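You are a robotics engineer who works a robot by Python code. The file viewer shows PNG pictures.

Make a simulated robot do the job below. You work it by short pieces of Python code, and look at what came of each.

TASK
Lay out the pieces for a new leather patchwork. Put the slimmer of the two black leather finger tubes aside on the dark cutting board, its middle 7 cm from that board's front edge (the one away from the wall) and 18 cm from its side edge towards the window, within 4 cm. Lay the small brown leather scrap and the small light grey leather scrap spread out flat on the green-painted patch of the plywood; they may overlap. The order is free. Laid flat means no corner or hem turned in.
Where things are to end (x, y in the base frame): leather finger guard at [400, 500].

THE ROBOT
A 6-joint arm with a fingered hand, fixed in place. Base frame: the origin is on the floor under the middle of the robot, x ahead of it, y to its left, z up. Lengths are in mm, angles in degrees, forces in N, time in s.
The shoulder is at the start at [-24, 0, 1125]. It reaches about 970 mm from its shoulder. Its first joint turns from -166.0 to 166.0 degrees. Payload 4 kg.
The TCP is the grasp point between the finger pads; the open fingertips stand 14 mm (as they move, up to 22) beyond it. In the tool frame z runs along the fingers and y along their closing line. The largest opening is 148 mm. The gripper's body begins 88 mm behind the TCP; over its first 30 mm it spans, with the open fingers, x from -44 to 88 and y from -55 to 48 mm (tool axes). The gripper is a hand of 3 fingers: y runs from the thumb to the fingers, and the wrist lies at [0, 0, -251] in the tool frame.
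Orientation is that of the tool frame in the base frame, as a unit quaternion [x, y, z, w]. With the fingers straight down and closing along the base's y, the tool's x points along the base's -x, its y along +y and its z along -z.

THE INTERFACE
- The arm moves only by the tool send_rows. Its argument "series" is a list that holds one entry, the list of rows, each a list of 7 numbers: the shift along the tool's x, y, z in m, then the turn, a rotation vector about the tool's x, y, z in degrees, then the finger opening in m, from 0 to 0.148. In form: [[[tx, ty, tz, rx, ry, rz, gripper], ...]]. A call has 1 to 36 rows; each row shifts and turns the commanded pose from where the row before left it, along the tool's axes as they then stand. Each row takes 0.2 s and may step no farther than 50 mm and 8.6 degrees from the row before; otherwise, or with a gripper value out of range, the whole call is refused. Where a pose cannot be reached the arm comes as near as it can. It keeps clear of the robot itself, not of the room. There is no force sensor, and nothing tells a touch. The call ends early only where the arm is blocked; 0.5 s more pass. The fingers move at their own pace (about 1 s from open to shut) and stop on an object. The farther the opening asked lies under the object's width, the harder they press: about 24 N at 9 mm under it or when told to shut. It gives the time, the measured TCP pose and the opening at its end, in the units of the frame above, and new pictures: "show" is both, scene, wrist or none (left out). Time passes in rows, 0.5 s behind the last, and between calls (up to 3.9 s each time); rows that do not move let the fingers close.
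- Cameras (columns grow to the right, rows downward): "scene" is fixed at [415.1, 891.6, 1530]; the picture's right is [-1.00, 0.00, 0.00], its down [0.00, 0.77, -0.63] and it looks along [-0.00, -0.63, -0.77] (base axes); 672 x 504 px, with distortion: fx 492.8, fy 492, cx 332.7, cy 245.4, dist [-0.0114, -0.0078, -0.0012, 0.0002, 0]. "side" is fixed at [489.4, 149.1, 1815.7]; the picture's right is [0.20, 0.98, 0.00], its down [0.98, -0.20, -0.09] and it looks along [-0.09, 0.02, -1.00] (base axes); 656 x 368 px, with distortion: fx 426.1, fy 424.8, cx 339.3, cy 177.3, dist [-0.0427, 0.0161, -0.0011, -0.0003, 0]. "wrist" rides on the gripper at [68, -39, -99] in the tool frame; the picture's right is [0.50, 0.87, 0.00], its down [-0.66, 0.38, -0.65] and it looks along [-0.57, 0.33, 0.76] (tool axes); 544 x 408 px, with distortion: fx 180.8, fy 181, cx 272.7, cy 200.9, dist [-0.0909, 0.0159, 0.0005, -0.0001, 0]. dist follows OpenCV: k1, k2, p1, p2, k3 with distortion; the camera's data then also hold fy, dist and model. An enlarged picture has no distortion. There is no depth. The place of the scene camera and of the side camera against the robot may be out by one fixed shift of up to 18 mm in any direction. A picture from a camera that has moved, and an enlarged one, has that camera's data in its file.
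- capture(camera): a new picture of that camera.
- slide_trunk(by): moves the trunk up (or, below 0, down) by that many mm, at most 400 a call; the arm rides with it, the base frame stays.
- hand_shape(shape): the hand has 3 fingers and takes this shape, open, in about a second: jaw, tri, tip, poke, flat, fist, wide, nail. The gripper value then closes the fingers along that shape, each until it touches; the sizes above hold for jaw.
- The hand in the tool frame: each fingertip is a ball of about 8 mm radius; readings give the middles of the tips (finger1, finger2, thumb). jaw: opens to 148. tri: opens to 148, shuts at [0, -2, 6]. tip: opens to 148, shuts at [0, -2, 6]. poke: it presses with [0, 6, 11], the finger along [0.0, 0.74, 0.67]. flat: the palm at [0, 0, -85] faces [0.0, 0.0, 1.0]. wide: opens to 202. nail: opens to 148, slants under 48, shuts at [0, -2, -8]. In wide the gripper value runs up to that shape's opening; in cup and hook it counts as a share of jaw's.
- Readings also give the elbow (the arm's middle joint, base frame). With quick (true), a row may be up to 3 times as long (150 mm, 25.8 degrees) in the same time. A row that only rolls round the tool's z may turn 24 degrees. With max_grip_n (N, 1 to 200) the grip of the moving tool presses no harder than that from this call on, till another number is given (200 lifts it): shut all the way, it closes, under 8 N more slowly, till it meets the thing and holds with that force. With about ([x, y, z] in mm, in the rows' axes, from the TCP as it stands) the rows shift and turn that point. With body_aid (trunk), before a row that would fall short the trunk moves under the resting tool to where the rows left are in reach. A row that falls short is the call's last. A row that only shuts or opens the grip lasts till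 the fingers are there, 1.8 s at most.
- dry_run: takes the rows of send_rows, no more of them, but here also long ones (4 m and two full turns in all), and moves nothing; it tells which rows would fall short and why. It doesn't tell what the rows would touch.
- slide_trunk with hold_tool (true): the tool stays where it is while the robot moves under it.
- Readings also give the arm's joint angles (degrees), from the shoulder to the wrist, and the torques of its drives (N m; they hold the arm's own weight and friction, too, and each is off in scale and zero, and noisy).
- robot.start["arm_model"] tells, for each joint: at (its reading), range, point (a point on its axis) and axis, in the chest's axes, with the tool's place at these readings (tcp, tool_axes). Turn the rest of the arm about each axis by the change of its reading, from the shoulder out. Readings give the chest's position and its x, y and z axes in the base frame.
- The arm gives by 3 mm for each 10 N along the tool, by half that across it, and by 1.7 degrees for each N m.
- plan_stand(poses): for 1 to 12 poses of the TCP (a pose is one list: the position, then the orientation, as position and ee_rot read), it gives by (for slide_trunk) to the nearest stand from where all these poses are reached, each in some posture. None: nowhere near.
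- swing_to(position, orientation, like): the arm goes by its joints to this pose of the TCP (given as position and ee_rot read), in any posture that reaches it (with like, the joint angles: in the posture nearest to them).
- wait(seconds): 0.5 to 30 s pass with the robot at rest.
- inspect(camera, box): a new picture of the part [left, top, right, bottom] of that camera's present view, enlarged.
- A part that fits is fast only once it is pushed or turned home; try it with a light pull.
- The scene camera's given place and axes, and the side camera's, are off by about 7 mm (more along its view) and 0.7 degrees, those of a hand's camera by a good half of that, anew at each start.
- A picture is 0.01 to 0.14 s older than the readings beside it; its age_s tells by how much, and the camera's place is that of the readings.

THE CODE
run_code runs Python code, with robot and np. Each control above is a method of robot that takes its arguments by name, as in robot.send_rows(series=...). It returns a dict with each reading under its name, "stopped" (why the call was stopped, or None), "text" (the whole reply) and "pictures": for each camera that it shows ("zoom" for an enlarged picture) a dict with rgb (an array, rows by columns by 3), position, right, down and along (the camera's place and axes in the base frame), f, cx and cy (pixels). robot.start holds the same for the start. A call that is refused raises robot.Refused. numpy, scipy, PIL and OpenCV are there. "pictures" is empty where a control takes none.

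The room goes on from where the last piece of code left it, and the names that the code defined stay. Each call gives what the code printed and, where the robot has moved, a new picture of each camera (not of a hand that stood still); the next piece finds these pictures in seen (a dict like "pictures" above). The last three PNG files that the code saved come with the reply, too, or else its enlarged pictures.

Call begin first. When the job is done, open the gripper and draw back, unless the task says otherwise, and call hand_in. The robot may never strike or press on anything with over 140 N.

Request:
begin()

```text
The code runs in /workdir/runs/start0.
clock: 0.0
position: [223.4, 435.6, 1061.7]
ee_rot: [0.0, 1.0, 0.0, 0.0]
finger_gap: 148.1
shape: jaw
fingertips: [[70.7, 41.7, 6.1], [-70.8, 41.2, 5.9], [-0.2, -82.4, 5.4]]
joint angles: [-63.1, 19.7, 0.0, 97.0, -7.8, 60.1, -23.2]
joint torques: [-0.82, -14.52, -0.1, -6.47, 0.15, 0.25, 0.14]
elbow: [92.9, 142.8, 1450.5]
trunk travel left (down, up): [-275.0, 42.0]
chest position: [-54.1, 0.0, 1129.8]
chest axes: [[0.9912, -0.0002, -0.1322], [0.0002, 1.0, 0.0], [0.1322, 0.0, 0.9912]]
at 0 s; pictures: scene, wrist, side
```

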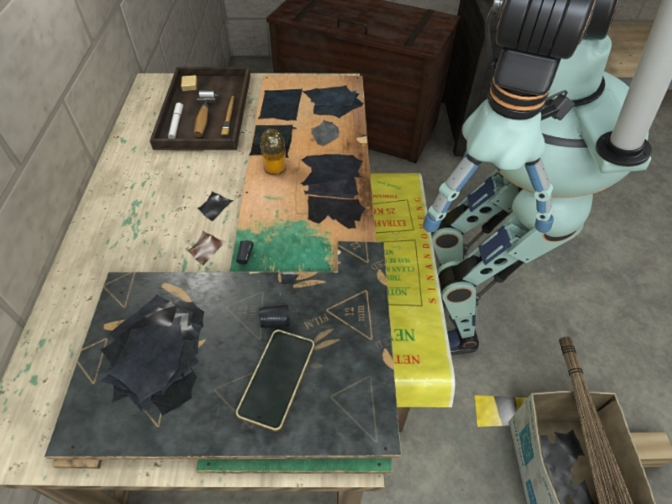

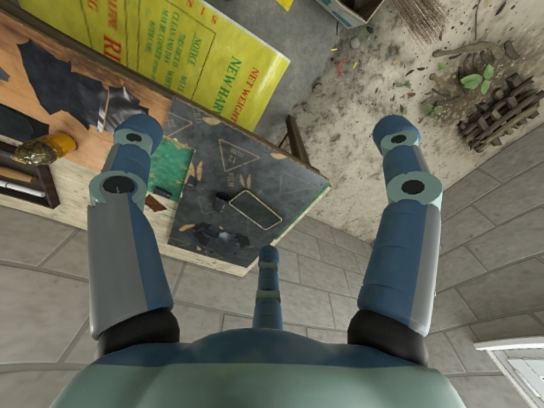

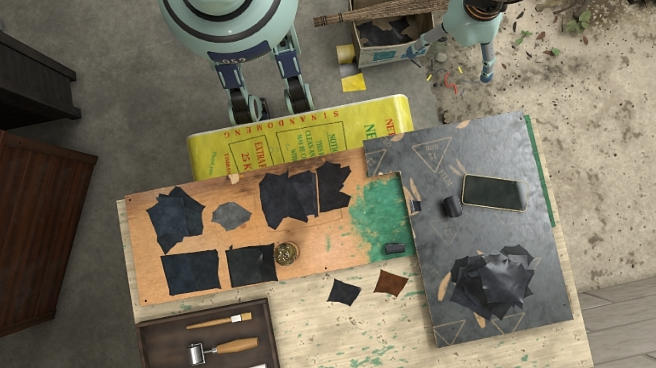

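```python
print(robot.start.keys())
print(robot.start['text'])
print(robot.start['arm_model'])
for k,v in robot.start['pictures'].items():
    print(k,{a:b for a,b in v.items() if a!='rgb'})
from PIL import Image
a=robot.inspect(camera='scene',box=[180,170,360,350])
b=robot.inspect(camera='side',box=[310,160,490,320])
c=robot.inspect(camera='side',box=[130,150,330,320])
for n,r in zip('abc',(a,b,c)):
    z=r['pictures']['zoom']; print(z['rgb'].shape,{a:b for a,b in z.items() if a!='rgb'})
    Image.fromarray(z['rgb']).save(n+'.png')
```

```text
dict_keys(['stopped', 'text', 'clock', 'position', 'ee_rot', 'finger_gap', 'shape', 'fingertips', 'joint angles', 'joint torques', 'elbow', 'trunk travel left (down, up)', 'chest position', 'chest axes', 'pictures', 'arm_model'])
clock: 0.0
position: [223.4, 435.6, 1061.7]
ee_rot: [0.0, 1.0, 0.0, 0.0]
finger_gap: 148.1
shape: jaw
fingertips: [[70.7, 41.7, 6.1], [-70.8, 41.2, 5.9], [-0.2, -82.4, 5.4]]
joint angles: [-63.1, 19.7, 0.0, 97.0, -7.8, 60.1, -23.2]
joint torques: [-0.82, -14.52, -0.1, -6.47, 0.15, 0.25, 0.14]
elbow: [92.9, 142.8, 1450.5]
trunk travel left (down, up): [-275.0, 42.0]
chest position: [-54.1, 0.0, 1129.8]
chest axes: [[0.9912, -0.0002, -0.1322], [0.0002, 1.0, 0.0], [0.1322, 0.0, 0.9912]]
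{'at': [-63.1, 19.67, 0.0, 97.02, -7.83, 60.09, -23.17], 'range': [[-164.0, 164.0], [-84.0, 118.0], [0.0, 0.0], [2.0, 147.0], [-164.0, 164.0], [-115.0, 115.0], [-172.0, 172.0]], 'point': [[30.0, 0.0, -167.5], [30.0, 0.0, 0.0], [47.1, 33.7, 105.8], [103.2, 144.3, 339.7], [155.7, 247.7, 324.0], [250.7, 434.9, 218.5], [259.9, 434.9, 149.1]], 'axis': [[0.0, 0.0, -1.0], [-0.8918, 0.4525, 0.0], [0.0, 0.0, 0.0], [-0.8918, 0.4525, 0.0], [0.4043, 0.7968, -0.4491], [-0.9111, 0.3937, -0.1217], [0.1323, -0.0001, -0.9912]], 'slides': [False, False, False, False, False, False, False], 'tcp': [283.8, 434.9, -30.0], 'tool_axes': [[-0.9912, 0.0003, -0.1323], [0.0003, 1.0, -0.0001], [0.1323, -0.0001, -0.9912]]}
scene {'position': array([ 415.1,  891.6, 1530. ]), 'right': array([-1.   ,  0.003,  0.   ]), 'down': array([ 0.0024,  0.7737, -0.6336]), 'along': array([-0.0019, -0.6336, -0.7737]), 'f': 492.8, 'cx': 332.7, 'cy': 245.4, 'fy': 492.0, 'dist': array([-0.0114, -0.0078, -0.0012,  0.0002,  0.    ]), 'model': 'radial', 'age_s': 0.065}
wrist {'position': array([ 154.1,  394.9, 1160.8]), 'right': array([-0.4998,  0.8661,  0.0023]), 'down': array([0.6561, 0.3769, 0.6538]), 'along': array([ 0.5654,  0.3282, -0.7567]), 'f': 180.8, 'cx': 272.7, 'cy': 200.9, 'fy': 181.0, 'dist': array([-0.0909,  0.0159,  0.0005, -0.0001,  0.    ]), 'model': 'radial', 'age_s': 0.029}
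side {'position': array([ 489.4,  149.1, 1815.7]), 'right': array([0.1966, 0.9805, 0.    ]), 'down': array([ 0.9765, -0.1958, -0.0902]), 'along': array([-0.0884,  0.0177, -0.9959]), 'f': 426.1, 'cx': 339.3, 'cy': 177.3, 'fy': 424.8, 'dist': array([-0.0427,  0.0161, -0.0011, -0.0003,  0.    ]), 'model': 'radial', 'age_s': 0.116}
(506, 672, 3) {'position': array([ 415.1,  891.6, 1530. ]), 'right': array([-1.   ,  0.003,  0.   ]), 'down': array([ 0.0024,  0.7737, -0.6336]), 'along': array([-0.0019, -0.6336, -0.7737]), 'f': 1379.3, 'cx': 512.0, 'cy': 211.3, 'age_s': 0.065}
(373, 656, 3) {'position': array([ 489.4,  149.1, 1815.7]), 'right': array([0.1966, 0.9805, 0.    ]), 'down': array([ 0.9765, -0.1958, -0.0902]), 'along': array([-0.0884,  0.0177, -0.9959]), 'f': 980.5, 'cx': 186.7, 'cy': 39.9, 'age_s': 0.116}
(373, 656, 3) {'position': array([ 489.4,  149.1, 1815.7]), 'right': array([0.1966, 0.9805, 0.    ]), 'down': array([ 0.9765, -0.1958, -0.0902]), 'along': array([-0.0884,  0.0177, -0.9959]), 'f': 919.9, 'cx': 567.0, 'cy': 59.3, 'age_s': 0.116}
at 0 s; pictures: a.png, b.png, c.png
```

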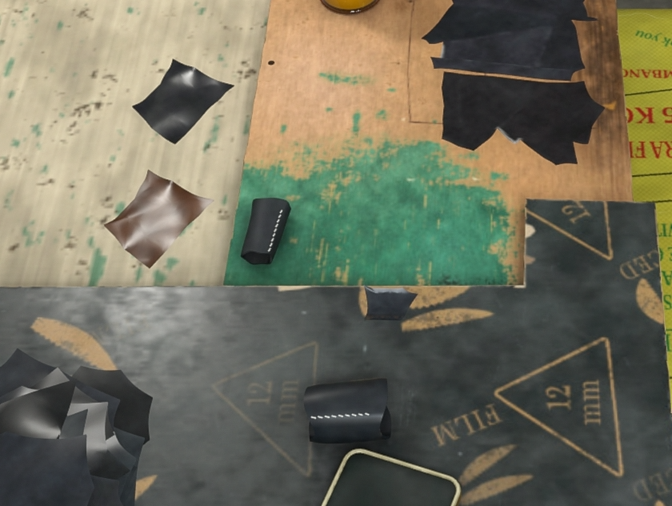

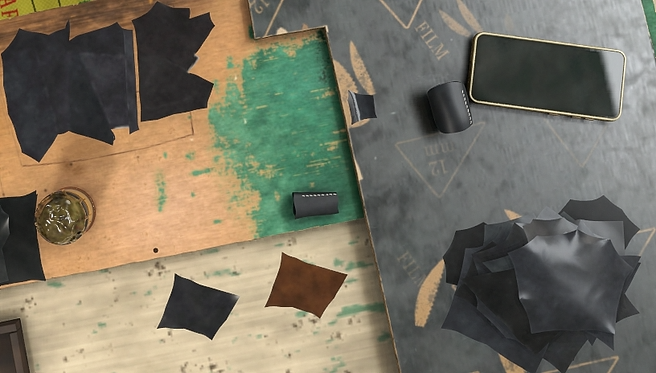

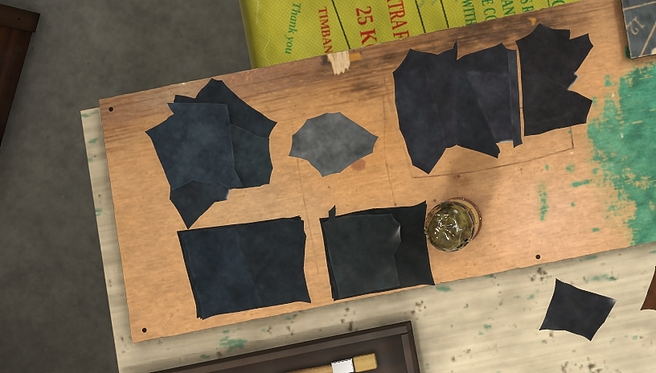

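```python
import cv2
from scipy.spatial.transform import Rotation as R
def ray(p,u,v):
    if 'dist' in p and p.get('dist') is not None:
        K=np.array([[p['f'],0,p['cx']],[0,p.get('fy',p['f']),p['cy']],[0,0,1.]])
        x,y=cv2.undistortPointsIter(np.array([[[u,v]]],float),K,np.array(p['dist'],float),None,None,(3,100,1e-9))[0,0]
    else:
        x=(u-p['cx'])/p['f'];y=(v-p['cy'])/p.get('fy',p['f'])
    d=x*np.array(p['right'])+y*np.array(p['down'])+np.array(p['along'])
    return np.array(p['position'],float),d/np.linalg.norm(d)
def onz(p,u,v,z):
    o,d=ray(p,u,v); return o+d*(z-o[2])/d[2]
def tri(*obs):
    A=np.zeros((3,3));b=np.zeros(3);rs=[]
    for p,u,v in obs:
        o,d=ray(p,u,v);M=np.eye(3)-np.outer(d,d);A+=M;b+=M@o;rs.append((o,M))
    X=np.linalg.solve(A,b)
    return X,[round(float(np.linalg.norm(M@(X-o))),1) for o,M in rs]
def proj(p,X):
    X=np.atleast_2d(np.array(X,float))-np.array(p['position'])
    c=np.stack([X@np.array(p['right']),X@np.array(p['down']),X@np.array(p['along'])],1)
    K=np.array([[p['f'],0,p['cx']],[0,p.get('fy',p['f']),p['cy']],[0,0,1.]])
    d=np.array(p['dist'],float) if p.get('dist') is not None else np.zeros(5)
    return cv2.projectPoints(c,np.zeros(3),np.zeros(3),K,d)[0][:,0]
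np.set_printoptions(precision=1,suppress=True)
A=a['pictures']['zoom'];B=b['pictures']['zoom'];C=c['pictures']['zoom']
S0=robot.start['pictures']['scene'];D0=robot.start['pictures']['side'];W0=robot.start['pictures']['wrist']
pairs={'brown1':((149,170),(282,252)),'brown2':((213,200),(348,275)),'brown3':((150,267),(320,318)),'brown4':((104,224),(265,305)),
'hole':((271,63),(156,250)),'notch':((526,199),(253,38)),'tube':((266,231),(316,204)),'tube2':((347,410),(449,107))}
pairs['brown1']=((213,200),(282,252));pairs['brown2']=((150,267),(348,275));pairs['brown3']=((104,224),(320,318));pairs['brown4']=((149,170),(265,305))
for k,(p,q) in pairs.items(): print(k,tri((A,*p),(B,*q)))
for k,(p,q) in {'boardFR':((400,457),(527,114)),'boardBR':((46,457),(573,318)),'boardBL':((108,272),(437,347)),'boardFL':((382,242),(363,140)),'grey':((325,132),(231,215)),'bottletop':((273,133),(286,253))}.items(): print(k,tri((S0,*p),(D0,*q)))
z1=robot.inspect(camera='scene',box=[280,95,370,165])['pictures']['zoom']
z2=robot.inspect(camera='side',box=[370,180,480,270])['pictures']['zoom']
z3=robot.inspect(camera='scene',box=[185,185,295,275])['pictures']['zoom']
for n,z in zip('abc',(z1,z2,z3)): Image.fromarray(z['rgb']).save(n+'.png')
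```

```text
brown1 (array([640.1, 224.5, 729.6]), [1.2, 1.2])
brown2 (array([677.2, 289.4, 731.9]), [1.8, 1.8])
brown3 (array([716.6, 250.1, 732.9]), [1.0, 1.0])
brown4 (array([692.4, 194.8, 730.2]), [0.5, 0.5])
hole (array([609.2,  90.8, 742.3]), [1.4, 1.4])
notch (array([404.8, 239.5, 747.7]), [2.0, 2.0])
tube (array([593.7, 269.4, 748.2]), [2.3, 2.3])
tube2 (array([520.8, 428.8, 763.7]), [1.1, 1.1])
boardFR (array([321.5, 670.8, 754.9]), [8.4, 8.4])
boardBR (array([854.1, 668.4, 746.1]), [0.6, 0.6])
boardBL (array([852.8, 320.4, 751.1]), [1.2, 1.2])
boardFL (array([312.7, 245.4, 751.4]), [0.8, 0.8])
grey (array([ 433.1, -115.9,  750.9]), [1.7, 1.7])
bottletop (array([545.8,  15.1, 849.9]), [2.3, 2.3])
at 0 s; pictures: a.png, b.png, c.png
```

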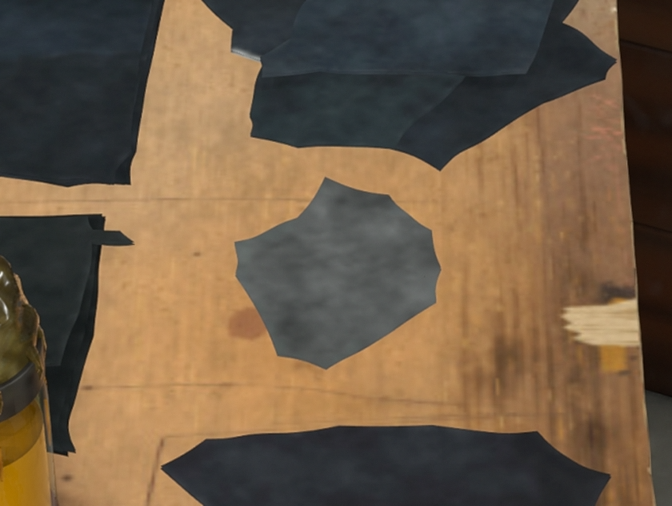

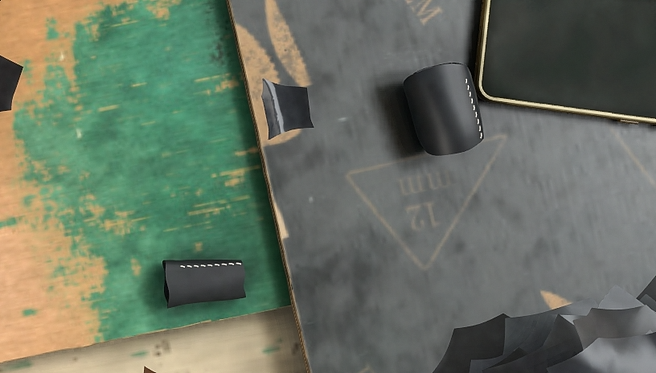

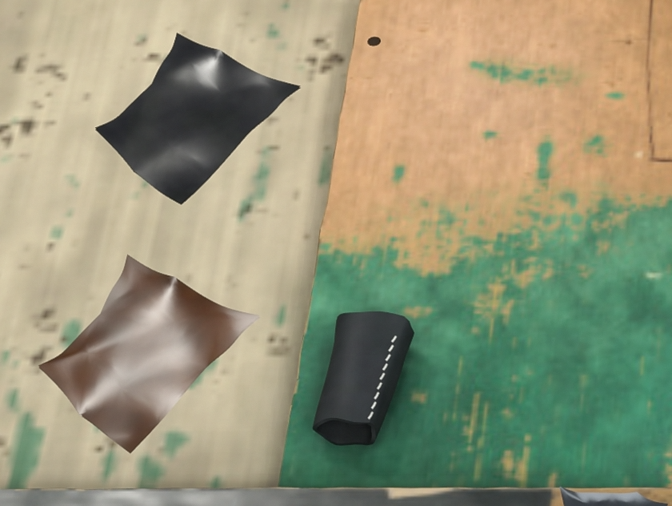

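```python
def Rdown(yaw):  # yaw 0: start orientation
    return R.from_euler('z',yaw,degrees=True)*R.from_quat([0,1,0,0])
for nm,p in {'tube':(600,275,750),'brown':(690,245,735),'grey':(440,-110,745),'goal':(400,500,760),'green':(500,250,745)}.items():
    for yaw in (0,90,-90,180):
        r=robot.plan_stand(poses=[list(p)+list(Rdown(yaw).as_quat())])
        print(nm,yaw,r['text'].replace('\n',' | '))
for sh in ('jaw','tip'):
    r=robot.hand_shape(shape=sh)
    for g in (0.1,0.07,0.05,0.04,0.03,0.02,0.01,0.0):
        r=robot.send_rows(series=[[[0,0,0,0,0,0,g]]])
        print(sh,g,r['finger_gap'],r['fingertips'])
print(r['text'])
```

```text
tube 0 by: None
tube 90 by: None
tube -90 by: None
tube 180 by: None
brown 0 by: None
brown 90 by: None
brown -90 by: None
brown 180 by: None
grey 0 by: 0.0
grey 90 by: 0.0
grey -90 by: 0.0
grey 180 by: 0.0
goal 0 by: 0.0
goal 90 by: 0.0
goal -90 by: 0.0
goal 180 by: 0.0
green 0 by: 0.0
green 90 by: 0.0
green -90 by: 0.0
green 180 by: 0.0
jaw 0.1 99.1 [[49.6, 28.6, 6.0], [-49.9, 29.6, 6.3], [-0.6, -58.3, 6.4]]
jaw 0.07 69.0 [[35.2, 21.2, 6.2], [-36.3, 21.2, 6.8], [0.4, -41.7, 6.4]]
jaw 0.05 49.6 [[28.8, 16.0, 6.4], [-27.9, 15.8, 6.0], [-0.5, -31.5, 6.3]]
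jaw 0.04 39.2 [[23.0, 13.1, 6.1], [-23.2, 12.9, 6.0], [-0.3, -27.7, 5.5]]
jaw 0.03 30.1 [[19.2, 10.7, 5.7], [-18.1, 10.6, 5.6], [0.1, -23.1, 6.7]]
jaw 0.02 18.1 [[12.7, 8.0, 5.4], [-13.0, 7.5, 4.7], [0.1, -15.1, 6.1]]
jaw 0.01 9.1 [[6.5, 3.3, 3.4], [-6.4, 3.6, 3.8], [-0.3, -9.6, 3.9]]
jaw 0.0 0.1 [[5.0, 3.4, 5.7], [-4.5, 2.5, 5.9], [-0.6, -5.7, 6.4]]
tip 0.1 97.7 [[49.6, 29.1, 5.6], [-49.9, 28.7, 6.3], [0.0, -57.8, 5.7]]
tip 0.07 70.2 [[37.4, 22.0, 5.9], [-37.6, 21.5, 6.0], [0.1, -43.1, 5.6]]
tip 0.05 50.2 [[29.4, 16.1, 6.0], [-29.0, 17.3, 5.8], [-0.5, -33.4, 5.6]]
tip 0.04 38.8 [[22.4, 12.6, 5.0], [-22.0, 12.8, 4.6], [-0.5, -26.3, 4.8]]
tip 0.03 30.5 [[20.6, 12.0, 4.7], [-20.1, 11.8, 5.4], [0.2, -22.3, 5.7]]
tip 0.02 21.1 [[15.0, 8.0, 5.1], [-14.2, 8.2, 4.2], [-0.6, -15.7, 5.6]]
tip 0.01 10.8 [[11.4, 6.2, 5.1], [-11.1, 6.8, 4.7], [-0.2, -12.2, 5.3]]
tip 0.0 0.0 [[5.9, 4.3, 6.0], [-6.0, 4.4, 6.0], [0.4, -6.1, 5.7]]
clock: 21.1
position: [223.3, 435.7, 1061.7]
ee_rot: [0.0, 1.0, 0.0, 0.0]
finger_gap: 0.0
shape: tip
fingertips: [[5.9, 4.3, 6.0], [-6.0, 4.4, 6.0], [0.4, -6.1, 5.7]]
joint angles: [-63.1, 19.7, 0.0, 97.0, -7.8, 60.1, -23.2]
joint torques: [-0.84, -14.72, -0.06, -6.47, 0.15, 0.24, 0.15]
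elbow: [92.9, 142.8, 1450.5]
joints allow a turn about the tool's z of: [190.0, -150.0]
trunk travel left (down, up): [-275.0, 42.0]
chest position: [-54.1, 0.0, 1129.8]
chest axes: [[0.9912, 0.0, -0.1322], [0.0, 1.0, 0.0], [0.1322, 0.0, 0.9912]]
at 21 s; pictures: scene, wrist, side
```

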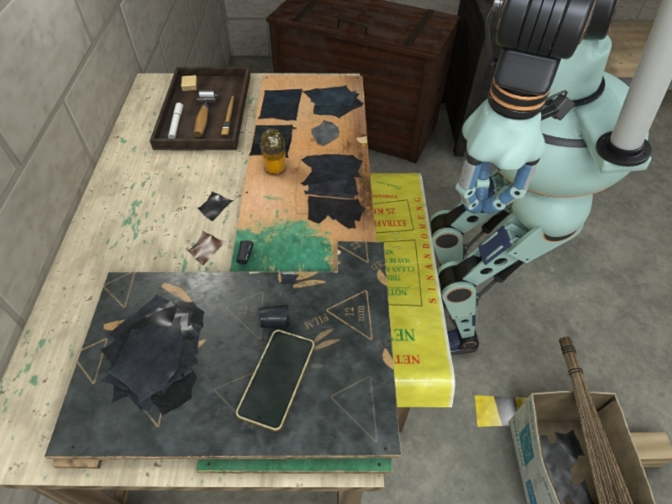

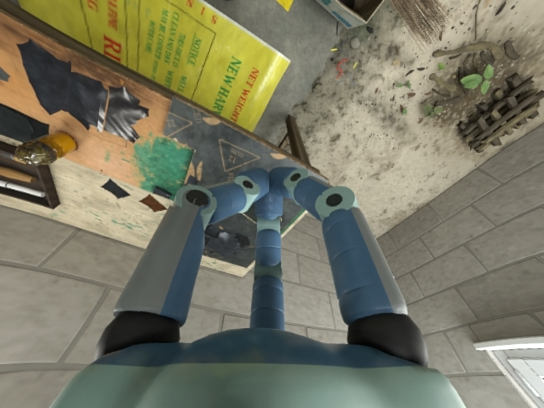

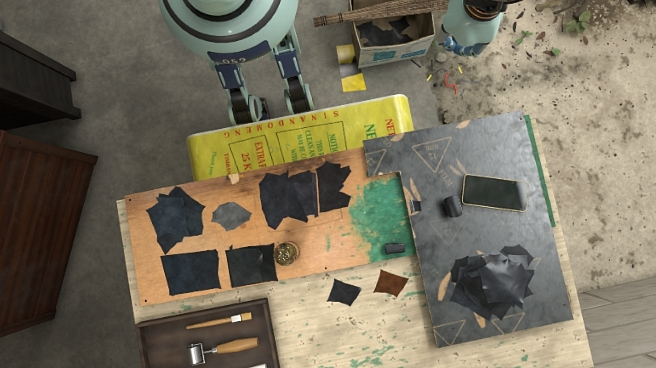

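```python
def Rlean(yaw,lean,p):
    az=np.arctan2(p[1],p[0]+24)
    ax=np.array([np.sin(az),-np.cos(az),0])  # tips pointing outwards
    return R.from_rotvec(ax*np.radians(lean))*Rdown(yaw)
print(Rlean(0,10,(600,275)).apply([0,0,1])*100)
for nm,p in {'tube':(600,275,750),'brown':(690,245,738),'brownnear':(660,235,738)}.items():
    for lean in (0,3,6,9,12,15,18,22,26):
        r=robot.plan_stand(poses=[list(p)+list(Rlean(90,lean,p).as_quat())])
        print(nm,lean,r['text'].replace('\n',' | '))
cur=dict(p=np.array(r0['position']) if 'r0' in dir() else np.array([223.3,435.7,1061.7]),R=R.from_quat([0,1,0,0]))
def onerow(p,Rt,g=0.05):
    d=cur['R'].inv().apply(np.array(p)-cur['p'])/1000
    w=(cur['R'].inv()*Rt).as_rotvec(degrees=True)
    return list(d)+list(w)+[g]
for p in ((600,275,750),(690,245,738)):
    print(robot.dry_run(series=[[onerow(p,Rdown(0))]])['text'])
```

```text
[ 15.9   7.  -98.5]
tube 0 by: None
tube 3 by: 0.0
tube 6 by: 0.0
tube 9 by: 0.0
tube 12 by: 0.0
tube 15 by: 0.0
tube 18 by: 0.0
tube 22 by: 0.0
tube 26 by: -200.0
brown 0 by: None
brown 3 by: None
brown 6 by: None
brown 9 by: None
brown 12 by: None
brown 15 by: None
brown 18 by: -200.0
brown 22 by: -200.0
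brown 26 by: -200.0
brownnear 0 by: None
brownnear 3 by: None
brownnear 6 by: None
brownnear 9 by: None
brownnear 12 by: 0.0
brownnear 15 by: 0.0
brownnear 18 by: -200.0
brownnear 22 by: -200.0
brownnear 26 by: -200.0
every row is in reach
fingertips at the last pose, as now bent (base frame): [[594.0, 278.0, 745.0], [606.0, 278.0, 745.0], [600.0, 268.0, 745.0]]
would fall short: row 1 (row 1: the arm is stretched; short by 60.0 mm and 0.0 degrees; no clear posture reaches the last pose from here; it does with the tool turned by [21.0, -21.0, 0.0] degrees about the base axes; with body_aid the robot looks for a place from which the rows are in reach)
fingertips at the last pose, as now bent (base frame): [[684.0, 248.0, 733.0], [696.0, 248.0, 733.0], [690.0, 238.0, 733.0]]
at 21 s; pictures: scene, wrist, side
```

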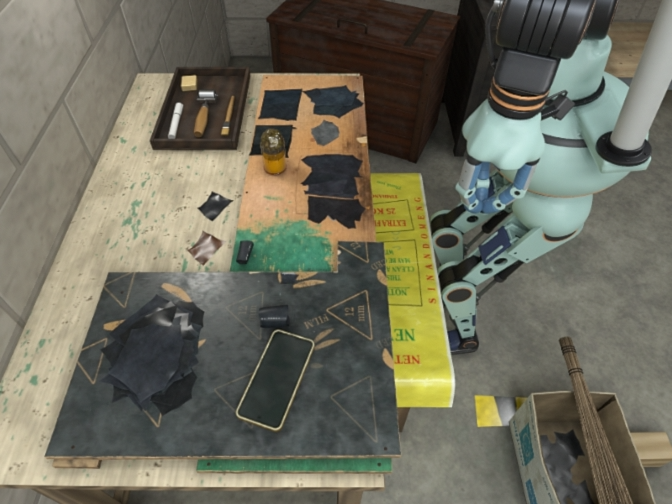

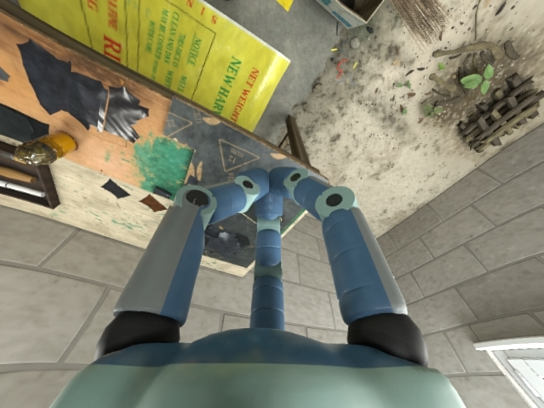

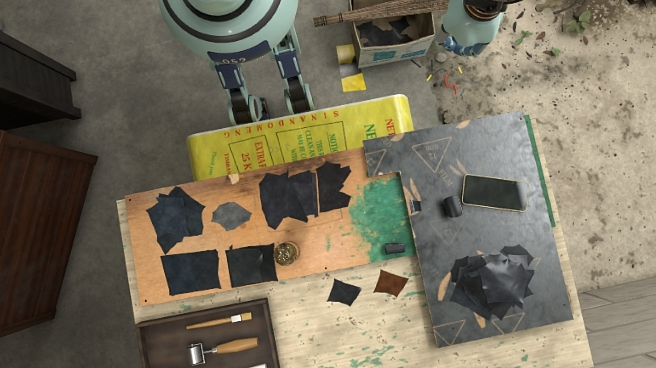

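```python
from scipy.spatial.transform import Slerp
cur=dict(p=np.array([223.4,435.6,1061.7]),R=R.from_quat([0,1,0,0]),g=0.0)
last=None
def mkrows(wps,step=35,ang=7,st=None):
    st=dict(st or cur); rows=[]
    for wp in wps:
        p=np.array(wp.get('p',st['p']),float);Rt=wp.get('R',st['R']);g=wp.get('g',st['g'])
        s=wp.get('step',step)
        n=max(1,int(np.ceil(np.linalg.norm(p-st['p'])/s)),int(np.ceil(np.degrees((st['R'].inv()*Rt).magnitude())/wp.get('ang',ang))),wp.get('n',1))
        sl=Slerp([0,1],R.concatenate([st['R'],Rt]));p0=st['p'].copy();g0=st['g']
        for i in range(1,n+1):
            pi=p0+(p-p0)*i/n;Ri=sl(i/n)
            gi=g0+(g-g0)*i/n if wp.get('ramp') else g
            rows.append([float(x) for x in list(st['R'].inv().apply(pi-st['p'])/1000)+list((st['R'].inv()*Ri).as_rotvec(degrees=True))+[gi]])
            st['p']=pi;st['R']=Ri
        st['g']=g
    return rows,st
def go(*wps,step=35,ang=7,quiet=False,**kw):
    global last
    rows,st=mkrows(wps,step,ang)
    for i in range(0,len(rows),36):
        r=robot.send_rows(series=[rows[i:i+36]],**kw); last=r
        if r['stopped']:
            print('STOPPED',r['text']); cur['p']=np.array(r['position']);cur['R']=R.from_quat(r['ee_rot']);cur['g']=rows[min(i+35,len(rows)-1)][6]
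            raise RuntimeError('stopped')
    cur.update(st)
    if not quiet: rep(r)
    return r
def tips(r):
    return np.array(r['position'])+R.from_quat(r['ee_rot']).apply(np.array(r['fingertips']))
def rep(r):
    e=(R.from_quat(r['ee_rot'])*cur['R'].inv()).as_rotvec(degrees=True)
    print('pos',np.array(r['position']),'err',np.array(r['position'])-cur['p'],'rerr',e,'gap',r['finger_gap'],'tq',r['joint torques'])
def dry(*wps,step=35,ang=7):
    rows,st=mkrows(wps,step,ang)
    return robot.dry_run(series=[rows[:36]])['text']
def save(z,n): Image.fromarray(z['rgb']).save(n+'.png')
def zoom(cam,box,n=None):
    z=robot.inspect(camera=cam,box=[int(x) for x in box])['pictures']['zoom']
    if n: save(z,n)
    return z
def zoomat(cam,X,half,n=None):
    p=robot.capture(camera=cam)['pictures'][cam]
    u,v=proj(p,X)[0];h,w=p['rgb'].shape[:2];hh=half*h/w
    u=np.clip(u,half,w-half);v=np.clip(v,hh,h-hh)
    return zoom(cam,[u-half,v-hh,u+half,v+hh],n)
robot.hand_shape(shape='jaw');cur['g']=0.148
wp=[dict(p=(400,380,980),R=Rdown(-45)),dict(p=(500,270,900),R=Rdown(-90))]
print(dry(*wp))
r=go(*wp,show='both');print(r['text'])
```

```text
every row is in reach
fingertips at the last pose, as now bent (base frame): [[540.0, 339.0, 893.0], [540.0, 199.0, 894.0], [419.0, 269.0, 893.0]]
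pos [499.2 270.4 899.7] err [-0.8  0.4 -0.3] rerr [ 0.1 -0.1 -0.2] gap 148.1 tq [-0.74, -20.24, -0.09, -5.68, 0.09, 0.15, 0.17]
clock: 25.4
position: [499.2, 270.4, 899.7]
ee_rot: [0.708, 0.706, 0.001, 0.0]
finger_gap: 148.1
shape: jaw
fingertips: [[70.8, 40.7, 6.3], [-70.9, 41.1, 5.4], [0.4, -82.5, 5.9]]
joint angles: [-27.6, 41.1, 0.0, 83.0, -4.7, 49.1, 30.5]
joint torques: [-0.74, -20.24, -0.09, -5.68, 0.09, 0.15, 0.17]
elbow: [250.9, 127.5, 1349.2]
joints allow a turn about the tool's z of: [140.0, -200.0]
trunk travel left (down, up): [-275.0, 42.0]
chest position: [-54.2, -0.1, 1129.8]
chest axes: [[0.9912, 0.0, -0.132], [0.0, 1.0, 0.0001], [0.132, -0.0001, 0.9912]]
at 25 s; pictures: scene, wrist, side
```

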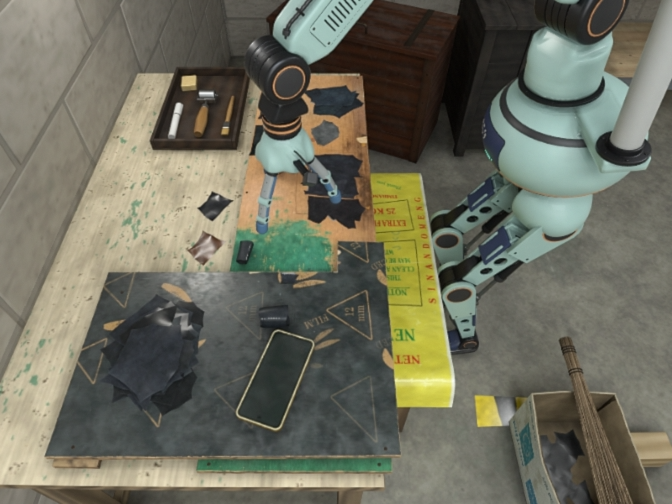

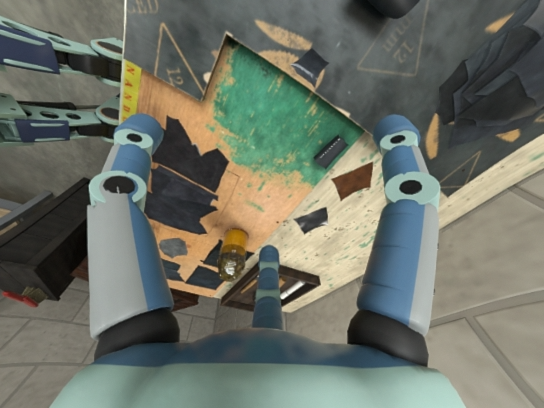

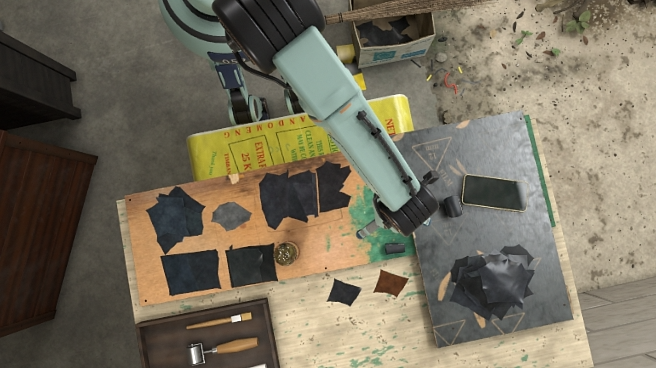

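```python
views=[]
def grab(box=(150,20,400,240)):
    r=robot.inspect(camera='wrist',box=list(box)); z=r['pictures']['zoom']
    z=dict(z); z['tcp']=np.array(last['position']);z['q']=np.array(last['ee_rot'])
    views.append(z); return z
z=grab();print({k:v for k,v in z.items() if k!='rgb'},z['rgb'].shape)
for p,yaw in (((560,260,850),-90),((560,260,850),-30),((550,260,850),30),((550,260,850),90),((500,260,850),20),((520,260,850),-60),((540,260,850),-150)):
    wp=dict(p=p,R=Rdown(yaw))
    t=dry(wp,ang=8)
    if 'every row' not in t: print(t); continue
    go(wp,ang=8); robot.wait(seconds=0.5); grab()
ims=[v['rgb'] for v in views]
print(len(ims))
Image.fromarray(np.vstack([np.hstack(ims[0:2]),np.hstack(ims[2:4])])).save('a.png')
Image.fromarray(np.vstack([np.hstack(ims[4:6]),np.hstack(ims[6:8])])).save('b.png')
```

```text
{'position': array([459.3, 337.5, 999.3]), 'right': array([0.9, 0.5, 0. ]), 'down': array([ 0.4, -0.7,  0.7]), 'along': array([ 0.3, -0.6, -0.8]), 'f': 301.2, 'cx': 267.3, 'cy': 341.2, 'age_s': 0.03, 'tcp': array([499.2, 270.4, 899.7]), 'q': array([0.7, 0.7, 0. , 0. ])} (410, 544, 3)
pos [560.4 258.7 852. ] err [ 0.4 -1.3  2. ] rerr [-0.1  0.1 -0.1] gap 148.1 tq [-0.79, -22.14, -0.23, -5.93, 0.08, 0.21, 0.18]
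pos [560.6 259.  852.1] err [ 0.6 -1.   2.1] rerr [ 0.2 -0.1 -0.1] gap 148.1 tq [-0.41, -21.73, -0.05, -6.11, 0.12, 0.24, 0.13]
pos [550.  259.1 850. ] err [ 0.  -0.9  0. ] rerr [0. 0. 0.] gap 148.1 tq [-0.49, -21.76, 0.01, -5.65, 0.06, 0.17, 0.2]
pos [550.2 259.2 849.7] err [ 0.2 -0.8 -0.3] rerr [-0.2  0.2  0.3] gap 148.1 tq [-0.46, -21.63, -0.14, -6.12, 0.1, 0.19, 0.14]
pos [499.9 259.2 850.2] err [-0.1 -0.8  0.2] rerr [0.1 0.1 0. ] gap 148.1 tq [-0.22, -19.78, -0.15, -5.68, 0.1, 0.31, 0.15]
pos [520.  258.9 850.9] err [ 0.  -1.1  0.9] rerr [ 0.1  0.1 -0.2] gap 148.1 tq [-0.14, -21.4, -0.11, -5.74, 0.17, 0.32, 0.1]
pos [540.4 259.1 850.7] err [ 0.4 -0.9  0.7] rerr [ 0.1  0.3 -0.2] gap 148.1 tq [-0.55, -21.88, -0.28, -5.67, 0.12, 0.1, 0.15]
8
at 43 s; pictures: scene, wrist, side, a.png, b.png
```

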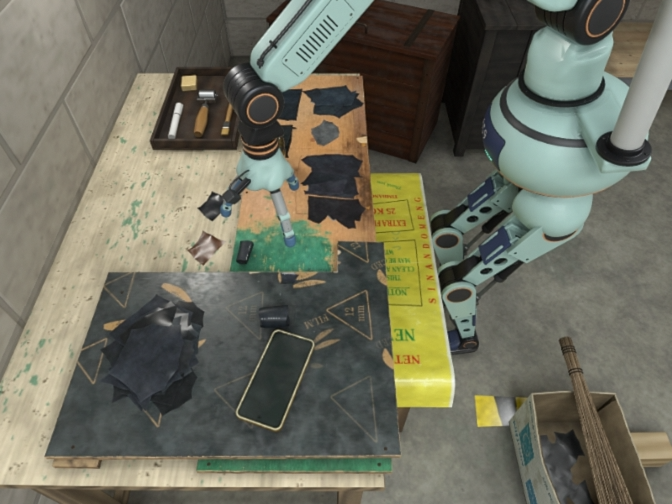

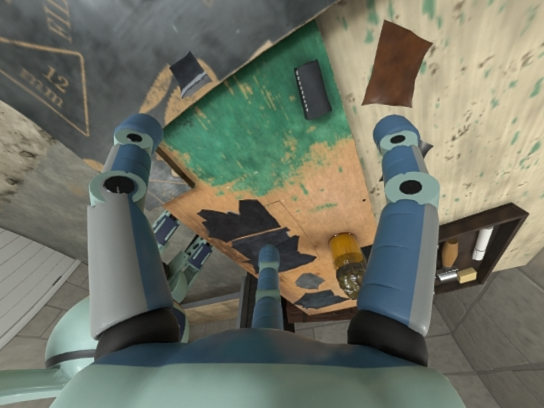

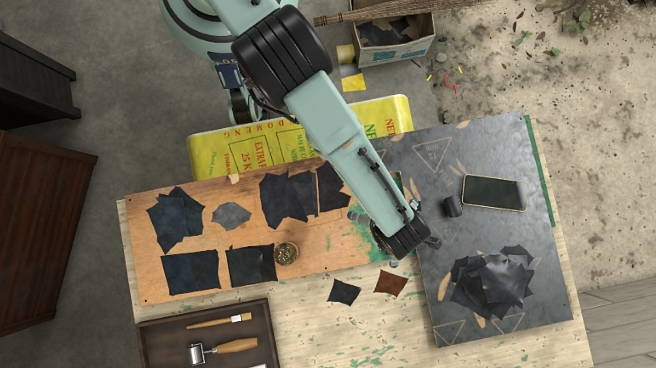

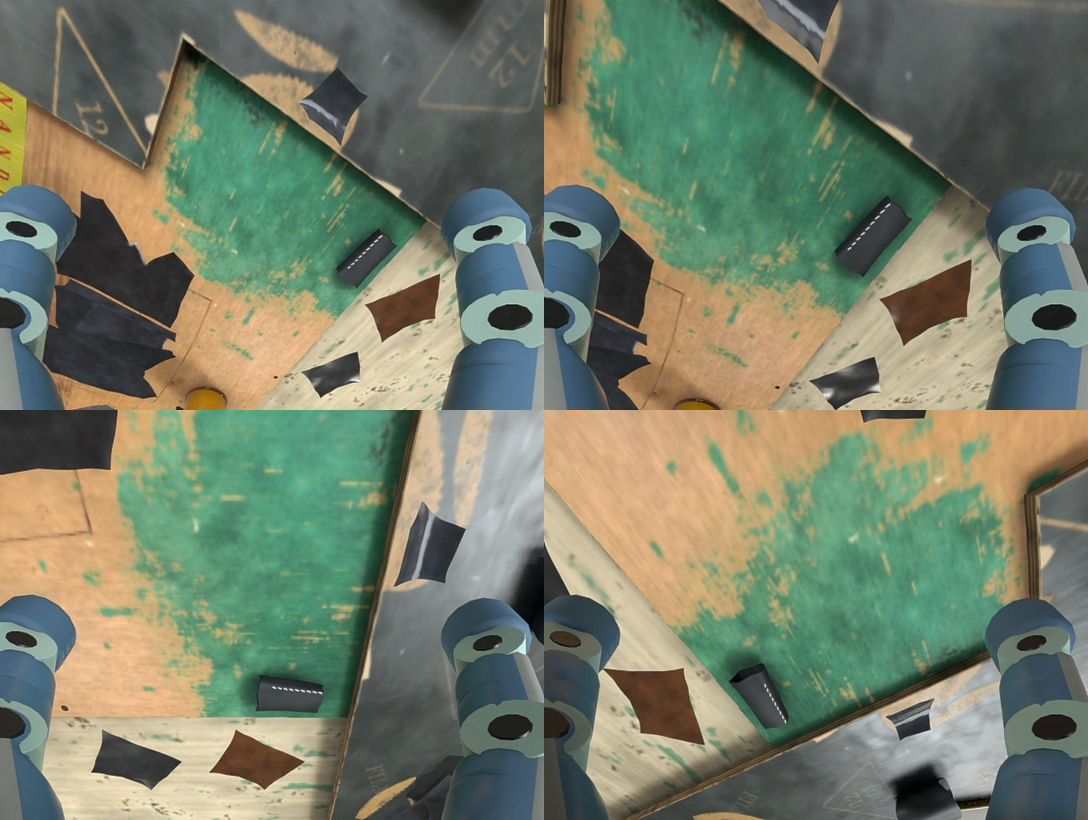

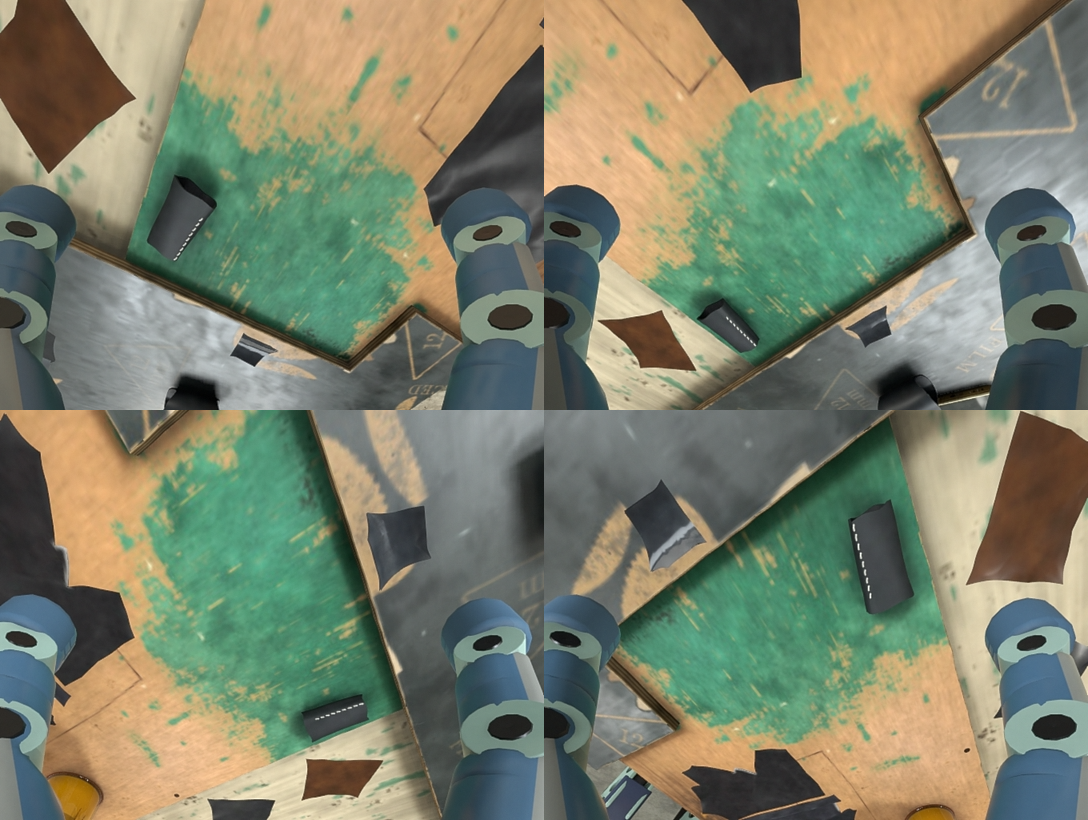

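```python
from scipy.optimize import least_squares
def ortho(p,z,x0,x1,y0,y1,s=2.0):
    # picture: columns = +y, rows = +x
    ys=y0+(np.arange(int((y1-y0)*s))+0.5)/s; xs=x0+(np.arange(int((x1-x0)*s))+0.5)/s
    Y,X=np.meshgrid(ys,xs);P=np.stack([X.ravel(),Y.ravel(),np.full(X.size,z)],1)-np.array(p['position'])
    cx=P@np.array(p['right']);cy=P@np.array(p['down']);cz=P@np.array(p['along'])
    x=cx/cz;y=cy/cz
    if p.get('dist') is not None:
        k1,k2,p1,p2,k3=p['dist'];r2=x*x+y*y;f=1+k1*r2+k2*r2*r2
        x,y=x*f+2*p1*x*y+p2*(r2+2*x*x),y*f+p1*(r2+2*y*y)+2*p2*x*y
    u=p['f']*x+p['cx'];v=p.get('fy',p['f'])*y+p['cy'];u[cz<=0]=-10
    return cv2.remap(p['rgb'],u.reshape(X.shape).astype(np.float32),v.reshape(X.shape).astype(np.float32),cv2.INTER_CUBIC)
ext=(380,740,60,360)
os_=[ortho(v,740,*ext,s=1.0) for v in views]+[ortho(A,740,*ext,s=1.0),ortho(B,740,*ext,s=1.0)]
Image.fromarray(np.vstack([np.hstack(os_[0:5]),np.hstack(os_[5:10])])).save('a.png')
```

```text
at 43 s; pictures: a.png
```

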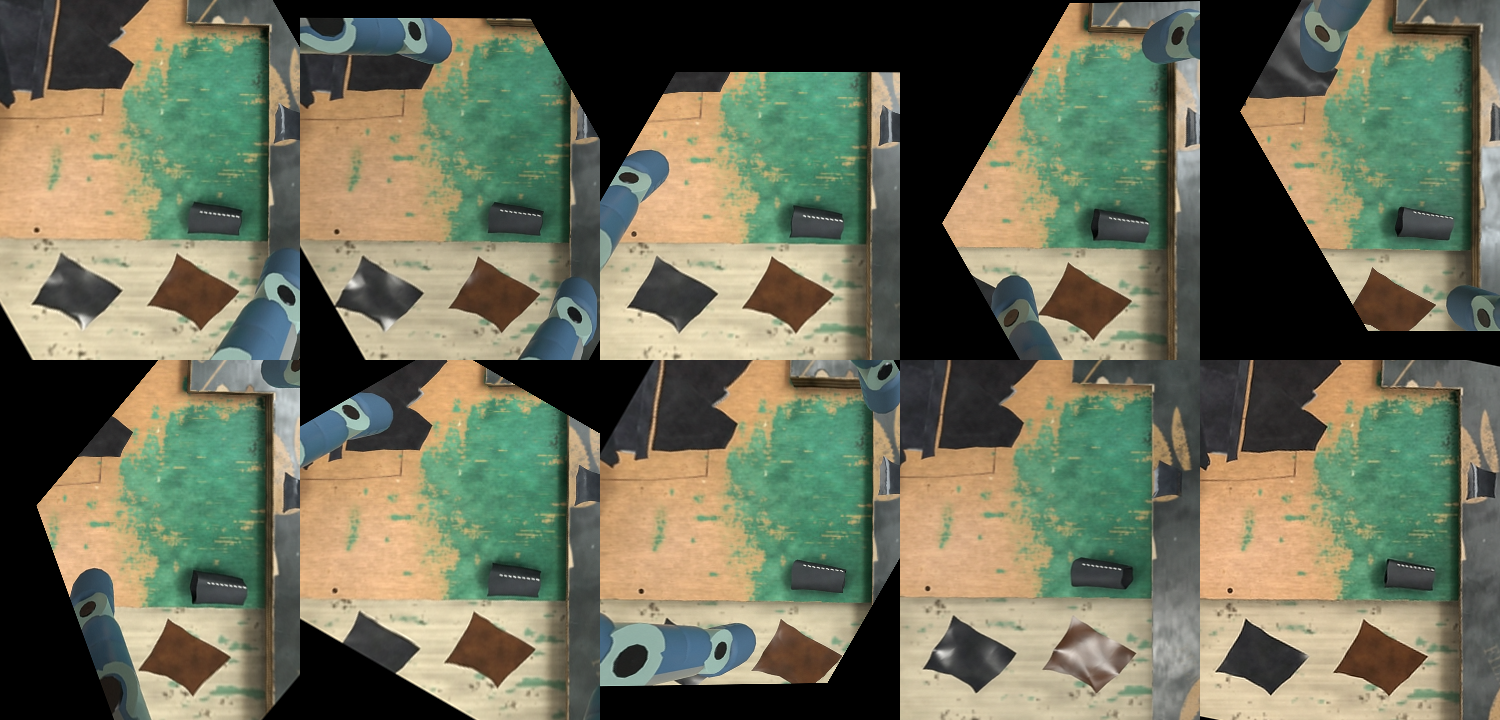

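```python
s=2.0
allv=views+[A,B]
O=[cv2.GaussianBlur(ortho(v,740,*ext,s=s),(0,0),1.0).astype(np.float32) for v in allv]
def feat(o): return (o[...,0]-o[...,1])/(o.sum(2)+30)*300
F=[feat(o) for o in O]
valid=[(o.sum(2)>5)&~((o[...,2]>o[...,1]+8)&(o[...,2]>o[...,0]+20)) for o in O]
ref=F[-1];H=36;SR=36
tr=[]
for X in range(430,610,18):
  for Y in range(100,300,18):
    if X>560 and Y>215: continue
    if X<490 and Y<205: continue
    r0=int((X-ext[0])*s);c0=int((Y-ext[2])*s)
    t=ref[r0-H:r0+H,c0-H:c0+H]
    if t.std()<4: continue
    obs=[]
    for i,f in enumerate(F):
        if r0-H-SR<0 or c0-H-SR<0: continue
        w=f[r0-H-SR:r0+H+SR,c0-H-SR:c0+H+SR]
        m=cv2.matchTemplate(w,t,cv2.TM_CCOEFF_NORMED);_,mx,_,(a_,b_)=cv2.minMaxLoc(m)
        if mx<0.85 or not(0<a_<2*SR and 0<b_<2*SR): continue
        da=0.5*(m[b_,a_-1]-m[b_,a_+1])/(m[b_,a_-1]-2*mx+m[b_,a_+1]);db=0.5*(m[b_-1,a_]-m[b_+1,a_])/(m[b_-1,a_]-2*mx+m[b_+1,a_])
        rr=r0+b_-SR;cc=c0+a_-SR
        if valid[i][rr-H:rr+H,cc-H:cc+H].mean()<0.99: continue
        obs.append((i,np.array([X+(b_+db-SR)/s,Y+(a_+da-SR)/s,740.])))
    if len(obs)>=4: tr.append(obs)
print(len(tr),np.bincount([i for t in tr for i,_ in t]))
def corr(p,prm):
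    M=np.stack([p['right'],p['down'],p['along']],1).astype(float)
    M2=M@R.from_rotvec(np.radians(prm[3:6])).as_matrix()
    q=dict(p);q['position']=np.array(p['position'])+M@prm[:3];q['right'],q['down'],q['along']=M2.T
    return q
def res(x):
    out=[]
    for t in tr:
        pts=[]
        for i,P in t:
            if i>=8: continue
            v=allv[i];M=np.stack([v['right'],v['down'],v['along']],1)
            d=M@RR@np.linalg.solve(M,P-v['position']) if False else M@R.from_rotvec(np.radians(x[3:6])).as_matrix()@np.linalg.solve(M,P-v['position'])
            o=v['position']+M@x[:3];pts.append((o+d*(x[6]-o[2])/d[2])[:2])
        pts=np.array(pts);out+=list((pts-pts.mean(0)).ravel())
    return np.r_[np.array(out)/3,x[:3]/3,x[3:6]/0.35]
f=least_squares(res,np.r_[np.zeros(6),740],loss='soft_l1');np.set_printoptions(precision=2)
print(f.x,np.std(f.fun[:-6])*3, np.sqrt(np.diag(np.linalg.inv(f.jac.T@f.jac))))
WC=f.x[:6]
```

```text
76 [76 70 47 56 62 65 74 75 69 76]
[  3.23   0.6    0.39  -0.12   0.33  -0.34 739.77] 0.46464517885418 [1.03 2.12 2.39 0.2  0.26 0.27 3.35]
at 43 s; pictures: none, as the robot has not moved
```

```python
ZP=f.x[6]
def truept(t):
    pts=[]
    for i,P in t:
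        if i>=8: continue
        u,v=proj(allv[i],P)[0]; pts.append(onz(corr(allv[i],WC),u,v,ZP))
    return np.mean(pts,0)
TP=[truept(t) for t in tr]
CC={}
for nm,idx in (('scene',8),('side',9)):
    ob=[(proj(allv[idx],P)[0],T) for t,T in zip(tr,TP) for i,P in t if i==idx]
    uv=np.array([o[0] for o in ob]);XX=np.array([o[1] for o in ob])
    g=least_squares(lambda x:np.r_[(proj(corr(allv[idx],x),XX)-uv).ravel()/1.5,x[:3]/10,x[3:]/0.5],np.zeros(6),loss='soft_l1')
    CC[nm]=g.x;print(nm,g.x,np.std(g.fun[:-6])*1.5)
CC['wrist']=WC
def cz(cam,z): return corr(z,CC[cam])
Ac,Bc,Cc=cz('scene',A),cz('side',B),cz('side',C);S0c=cz('scene',S0);D0c=cz('side',D0)
for k,(p,q) in pairs.items(): print(k,tri((Ac,*p),(Bc,*q)))
for k,(p,q) in {'boardFR':((400,457),(523,115)),'boardBR':((46,457),(573,318)),'boardBL':((108,272),(437,347)),'boardFL':((382,242),(363,140)),'grey':((325,132),(231,215)),'bottletop':((273,133),(286,253))}.items(): print(k,tri((S0c,*p),(D0c,*q)))
def grid(o,ext,s,st=20):
    o=o.copy()
    for x in range(int(np.ceil(ext[0]/st))*st,int(ext[1]),st):
        r=int((x-ext[0])*s);cv2.line(o,(0,r),(12,r),(255,255,0),1);cv2.putText(o,str(x),(14,r+4),0,0.4,(255,255,0),1)
        for y in range(int(np.ceil(ext[2]/st))*st,int(ext[3]),st): cv2.circle(o,(int((y-ext[2])*s),r),1,(255,0,0),-1)
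    for y in range(int(np.ceil(ext[2]/st))*st,int(ext[3]),st):
        c=int((y-ext[2])*s);cv2.line(o,(c,0),(c,10),(255,255,0),1);cv2.putText(o,str(y),(c-12,22),0,0.4,(255,255,0),1)
    return o
e=(560,640,230,330)
os_=[grid(ortho(cz('wrist',views[i]),752,*e,s=5),e,5) for i in (1,2,3,4,7)]+[grid(ortho(Bc,752,*e,s=5),e,5)]
Image.fromarray(np.vstack([np.hstack(os_[:3]),np.hstack(os_[3:])])).save('a.png')
e=(280,900,-280,720)
Image.fromarray(grid(ortho(D0c,750,*e,s=1.3),e,1.3,50)).save('b.png')
```

```text
scene [ -4.9    2.05 -12.41  -0.28  -0.06  -0.27] 0.6714045578120413
side [  4.32  -0.39 -16.29  -0.04   0.22  -0.22] 0.11215801732854894
brown1 (array([646.63, 234.76, 729.32]), [0.2, 0.2])
brown2 (array([683.81, 300.74, 732.54]), [1.2, 1.2])
brown3 (array([723.94, 261.01, 732.75]), [0.5, 0.5])
brown4 (array([699.81, 204.82, 729.28]), [0.2, 0.2])
hole (array([616.24,  98.77, 740.16]), [0.2, 0.2])
notch (array([408.83, 248.97, 748.63]), [0.0, 0.0])
tube (array([599.51, 280.08, 748.93]), [1.2, 1.2])
tube2 (array([525.1 , 441.05, 767.39]), [0.2, 0.2])
boardFR (array([322.02, 679.55, 748.35]), [6.5, 6.5])
boardBR (array([859.19, 683.68, 752.45]), [1.4, 1.4])
boardBL (array([861.2 , 332.59, 751.7 ]), [0.9, 0.9])
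boardFL (array([315.88, 254.55, 752.82]), [1.6, 1.6])
grey (array([ 438.78, -112.28,  746.96]), [0.5, 0.5])
bottletop (array([552.43,  20.92, 847.85]), [0.5, 0.5])
at 43 s; pictures: a.png, b.png
```

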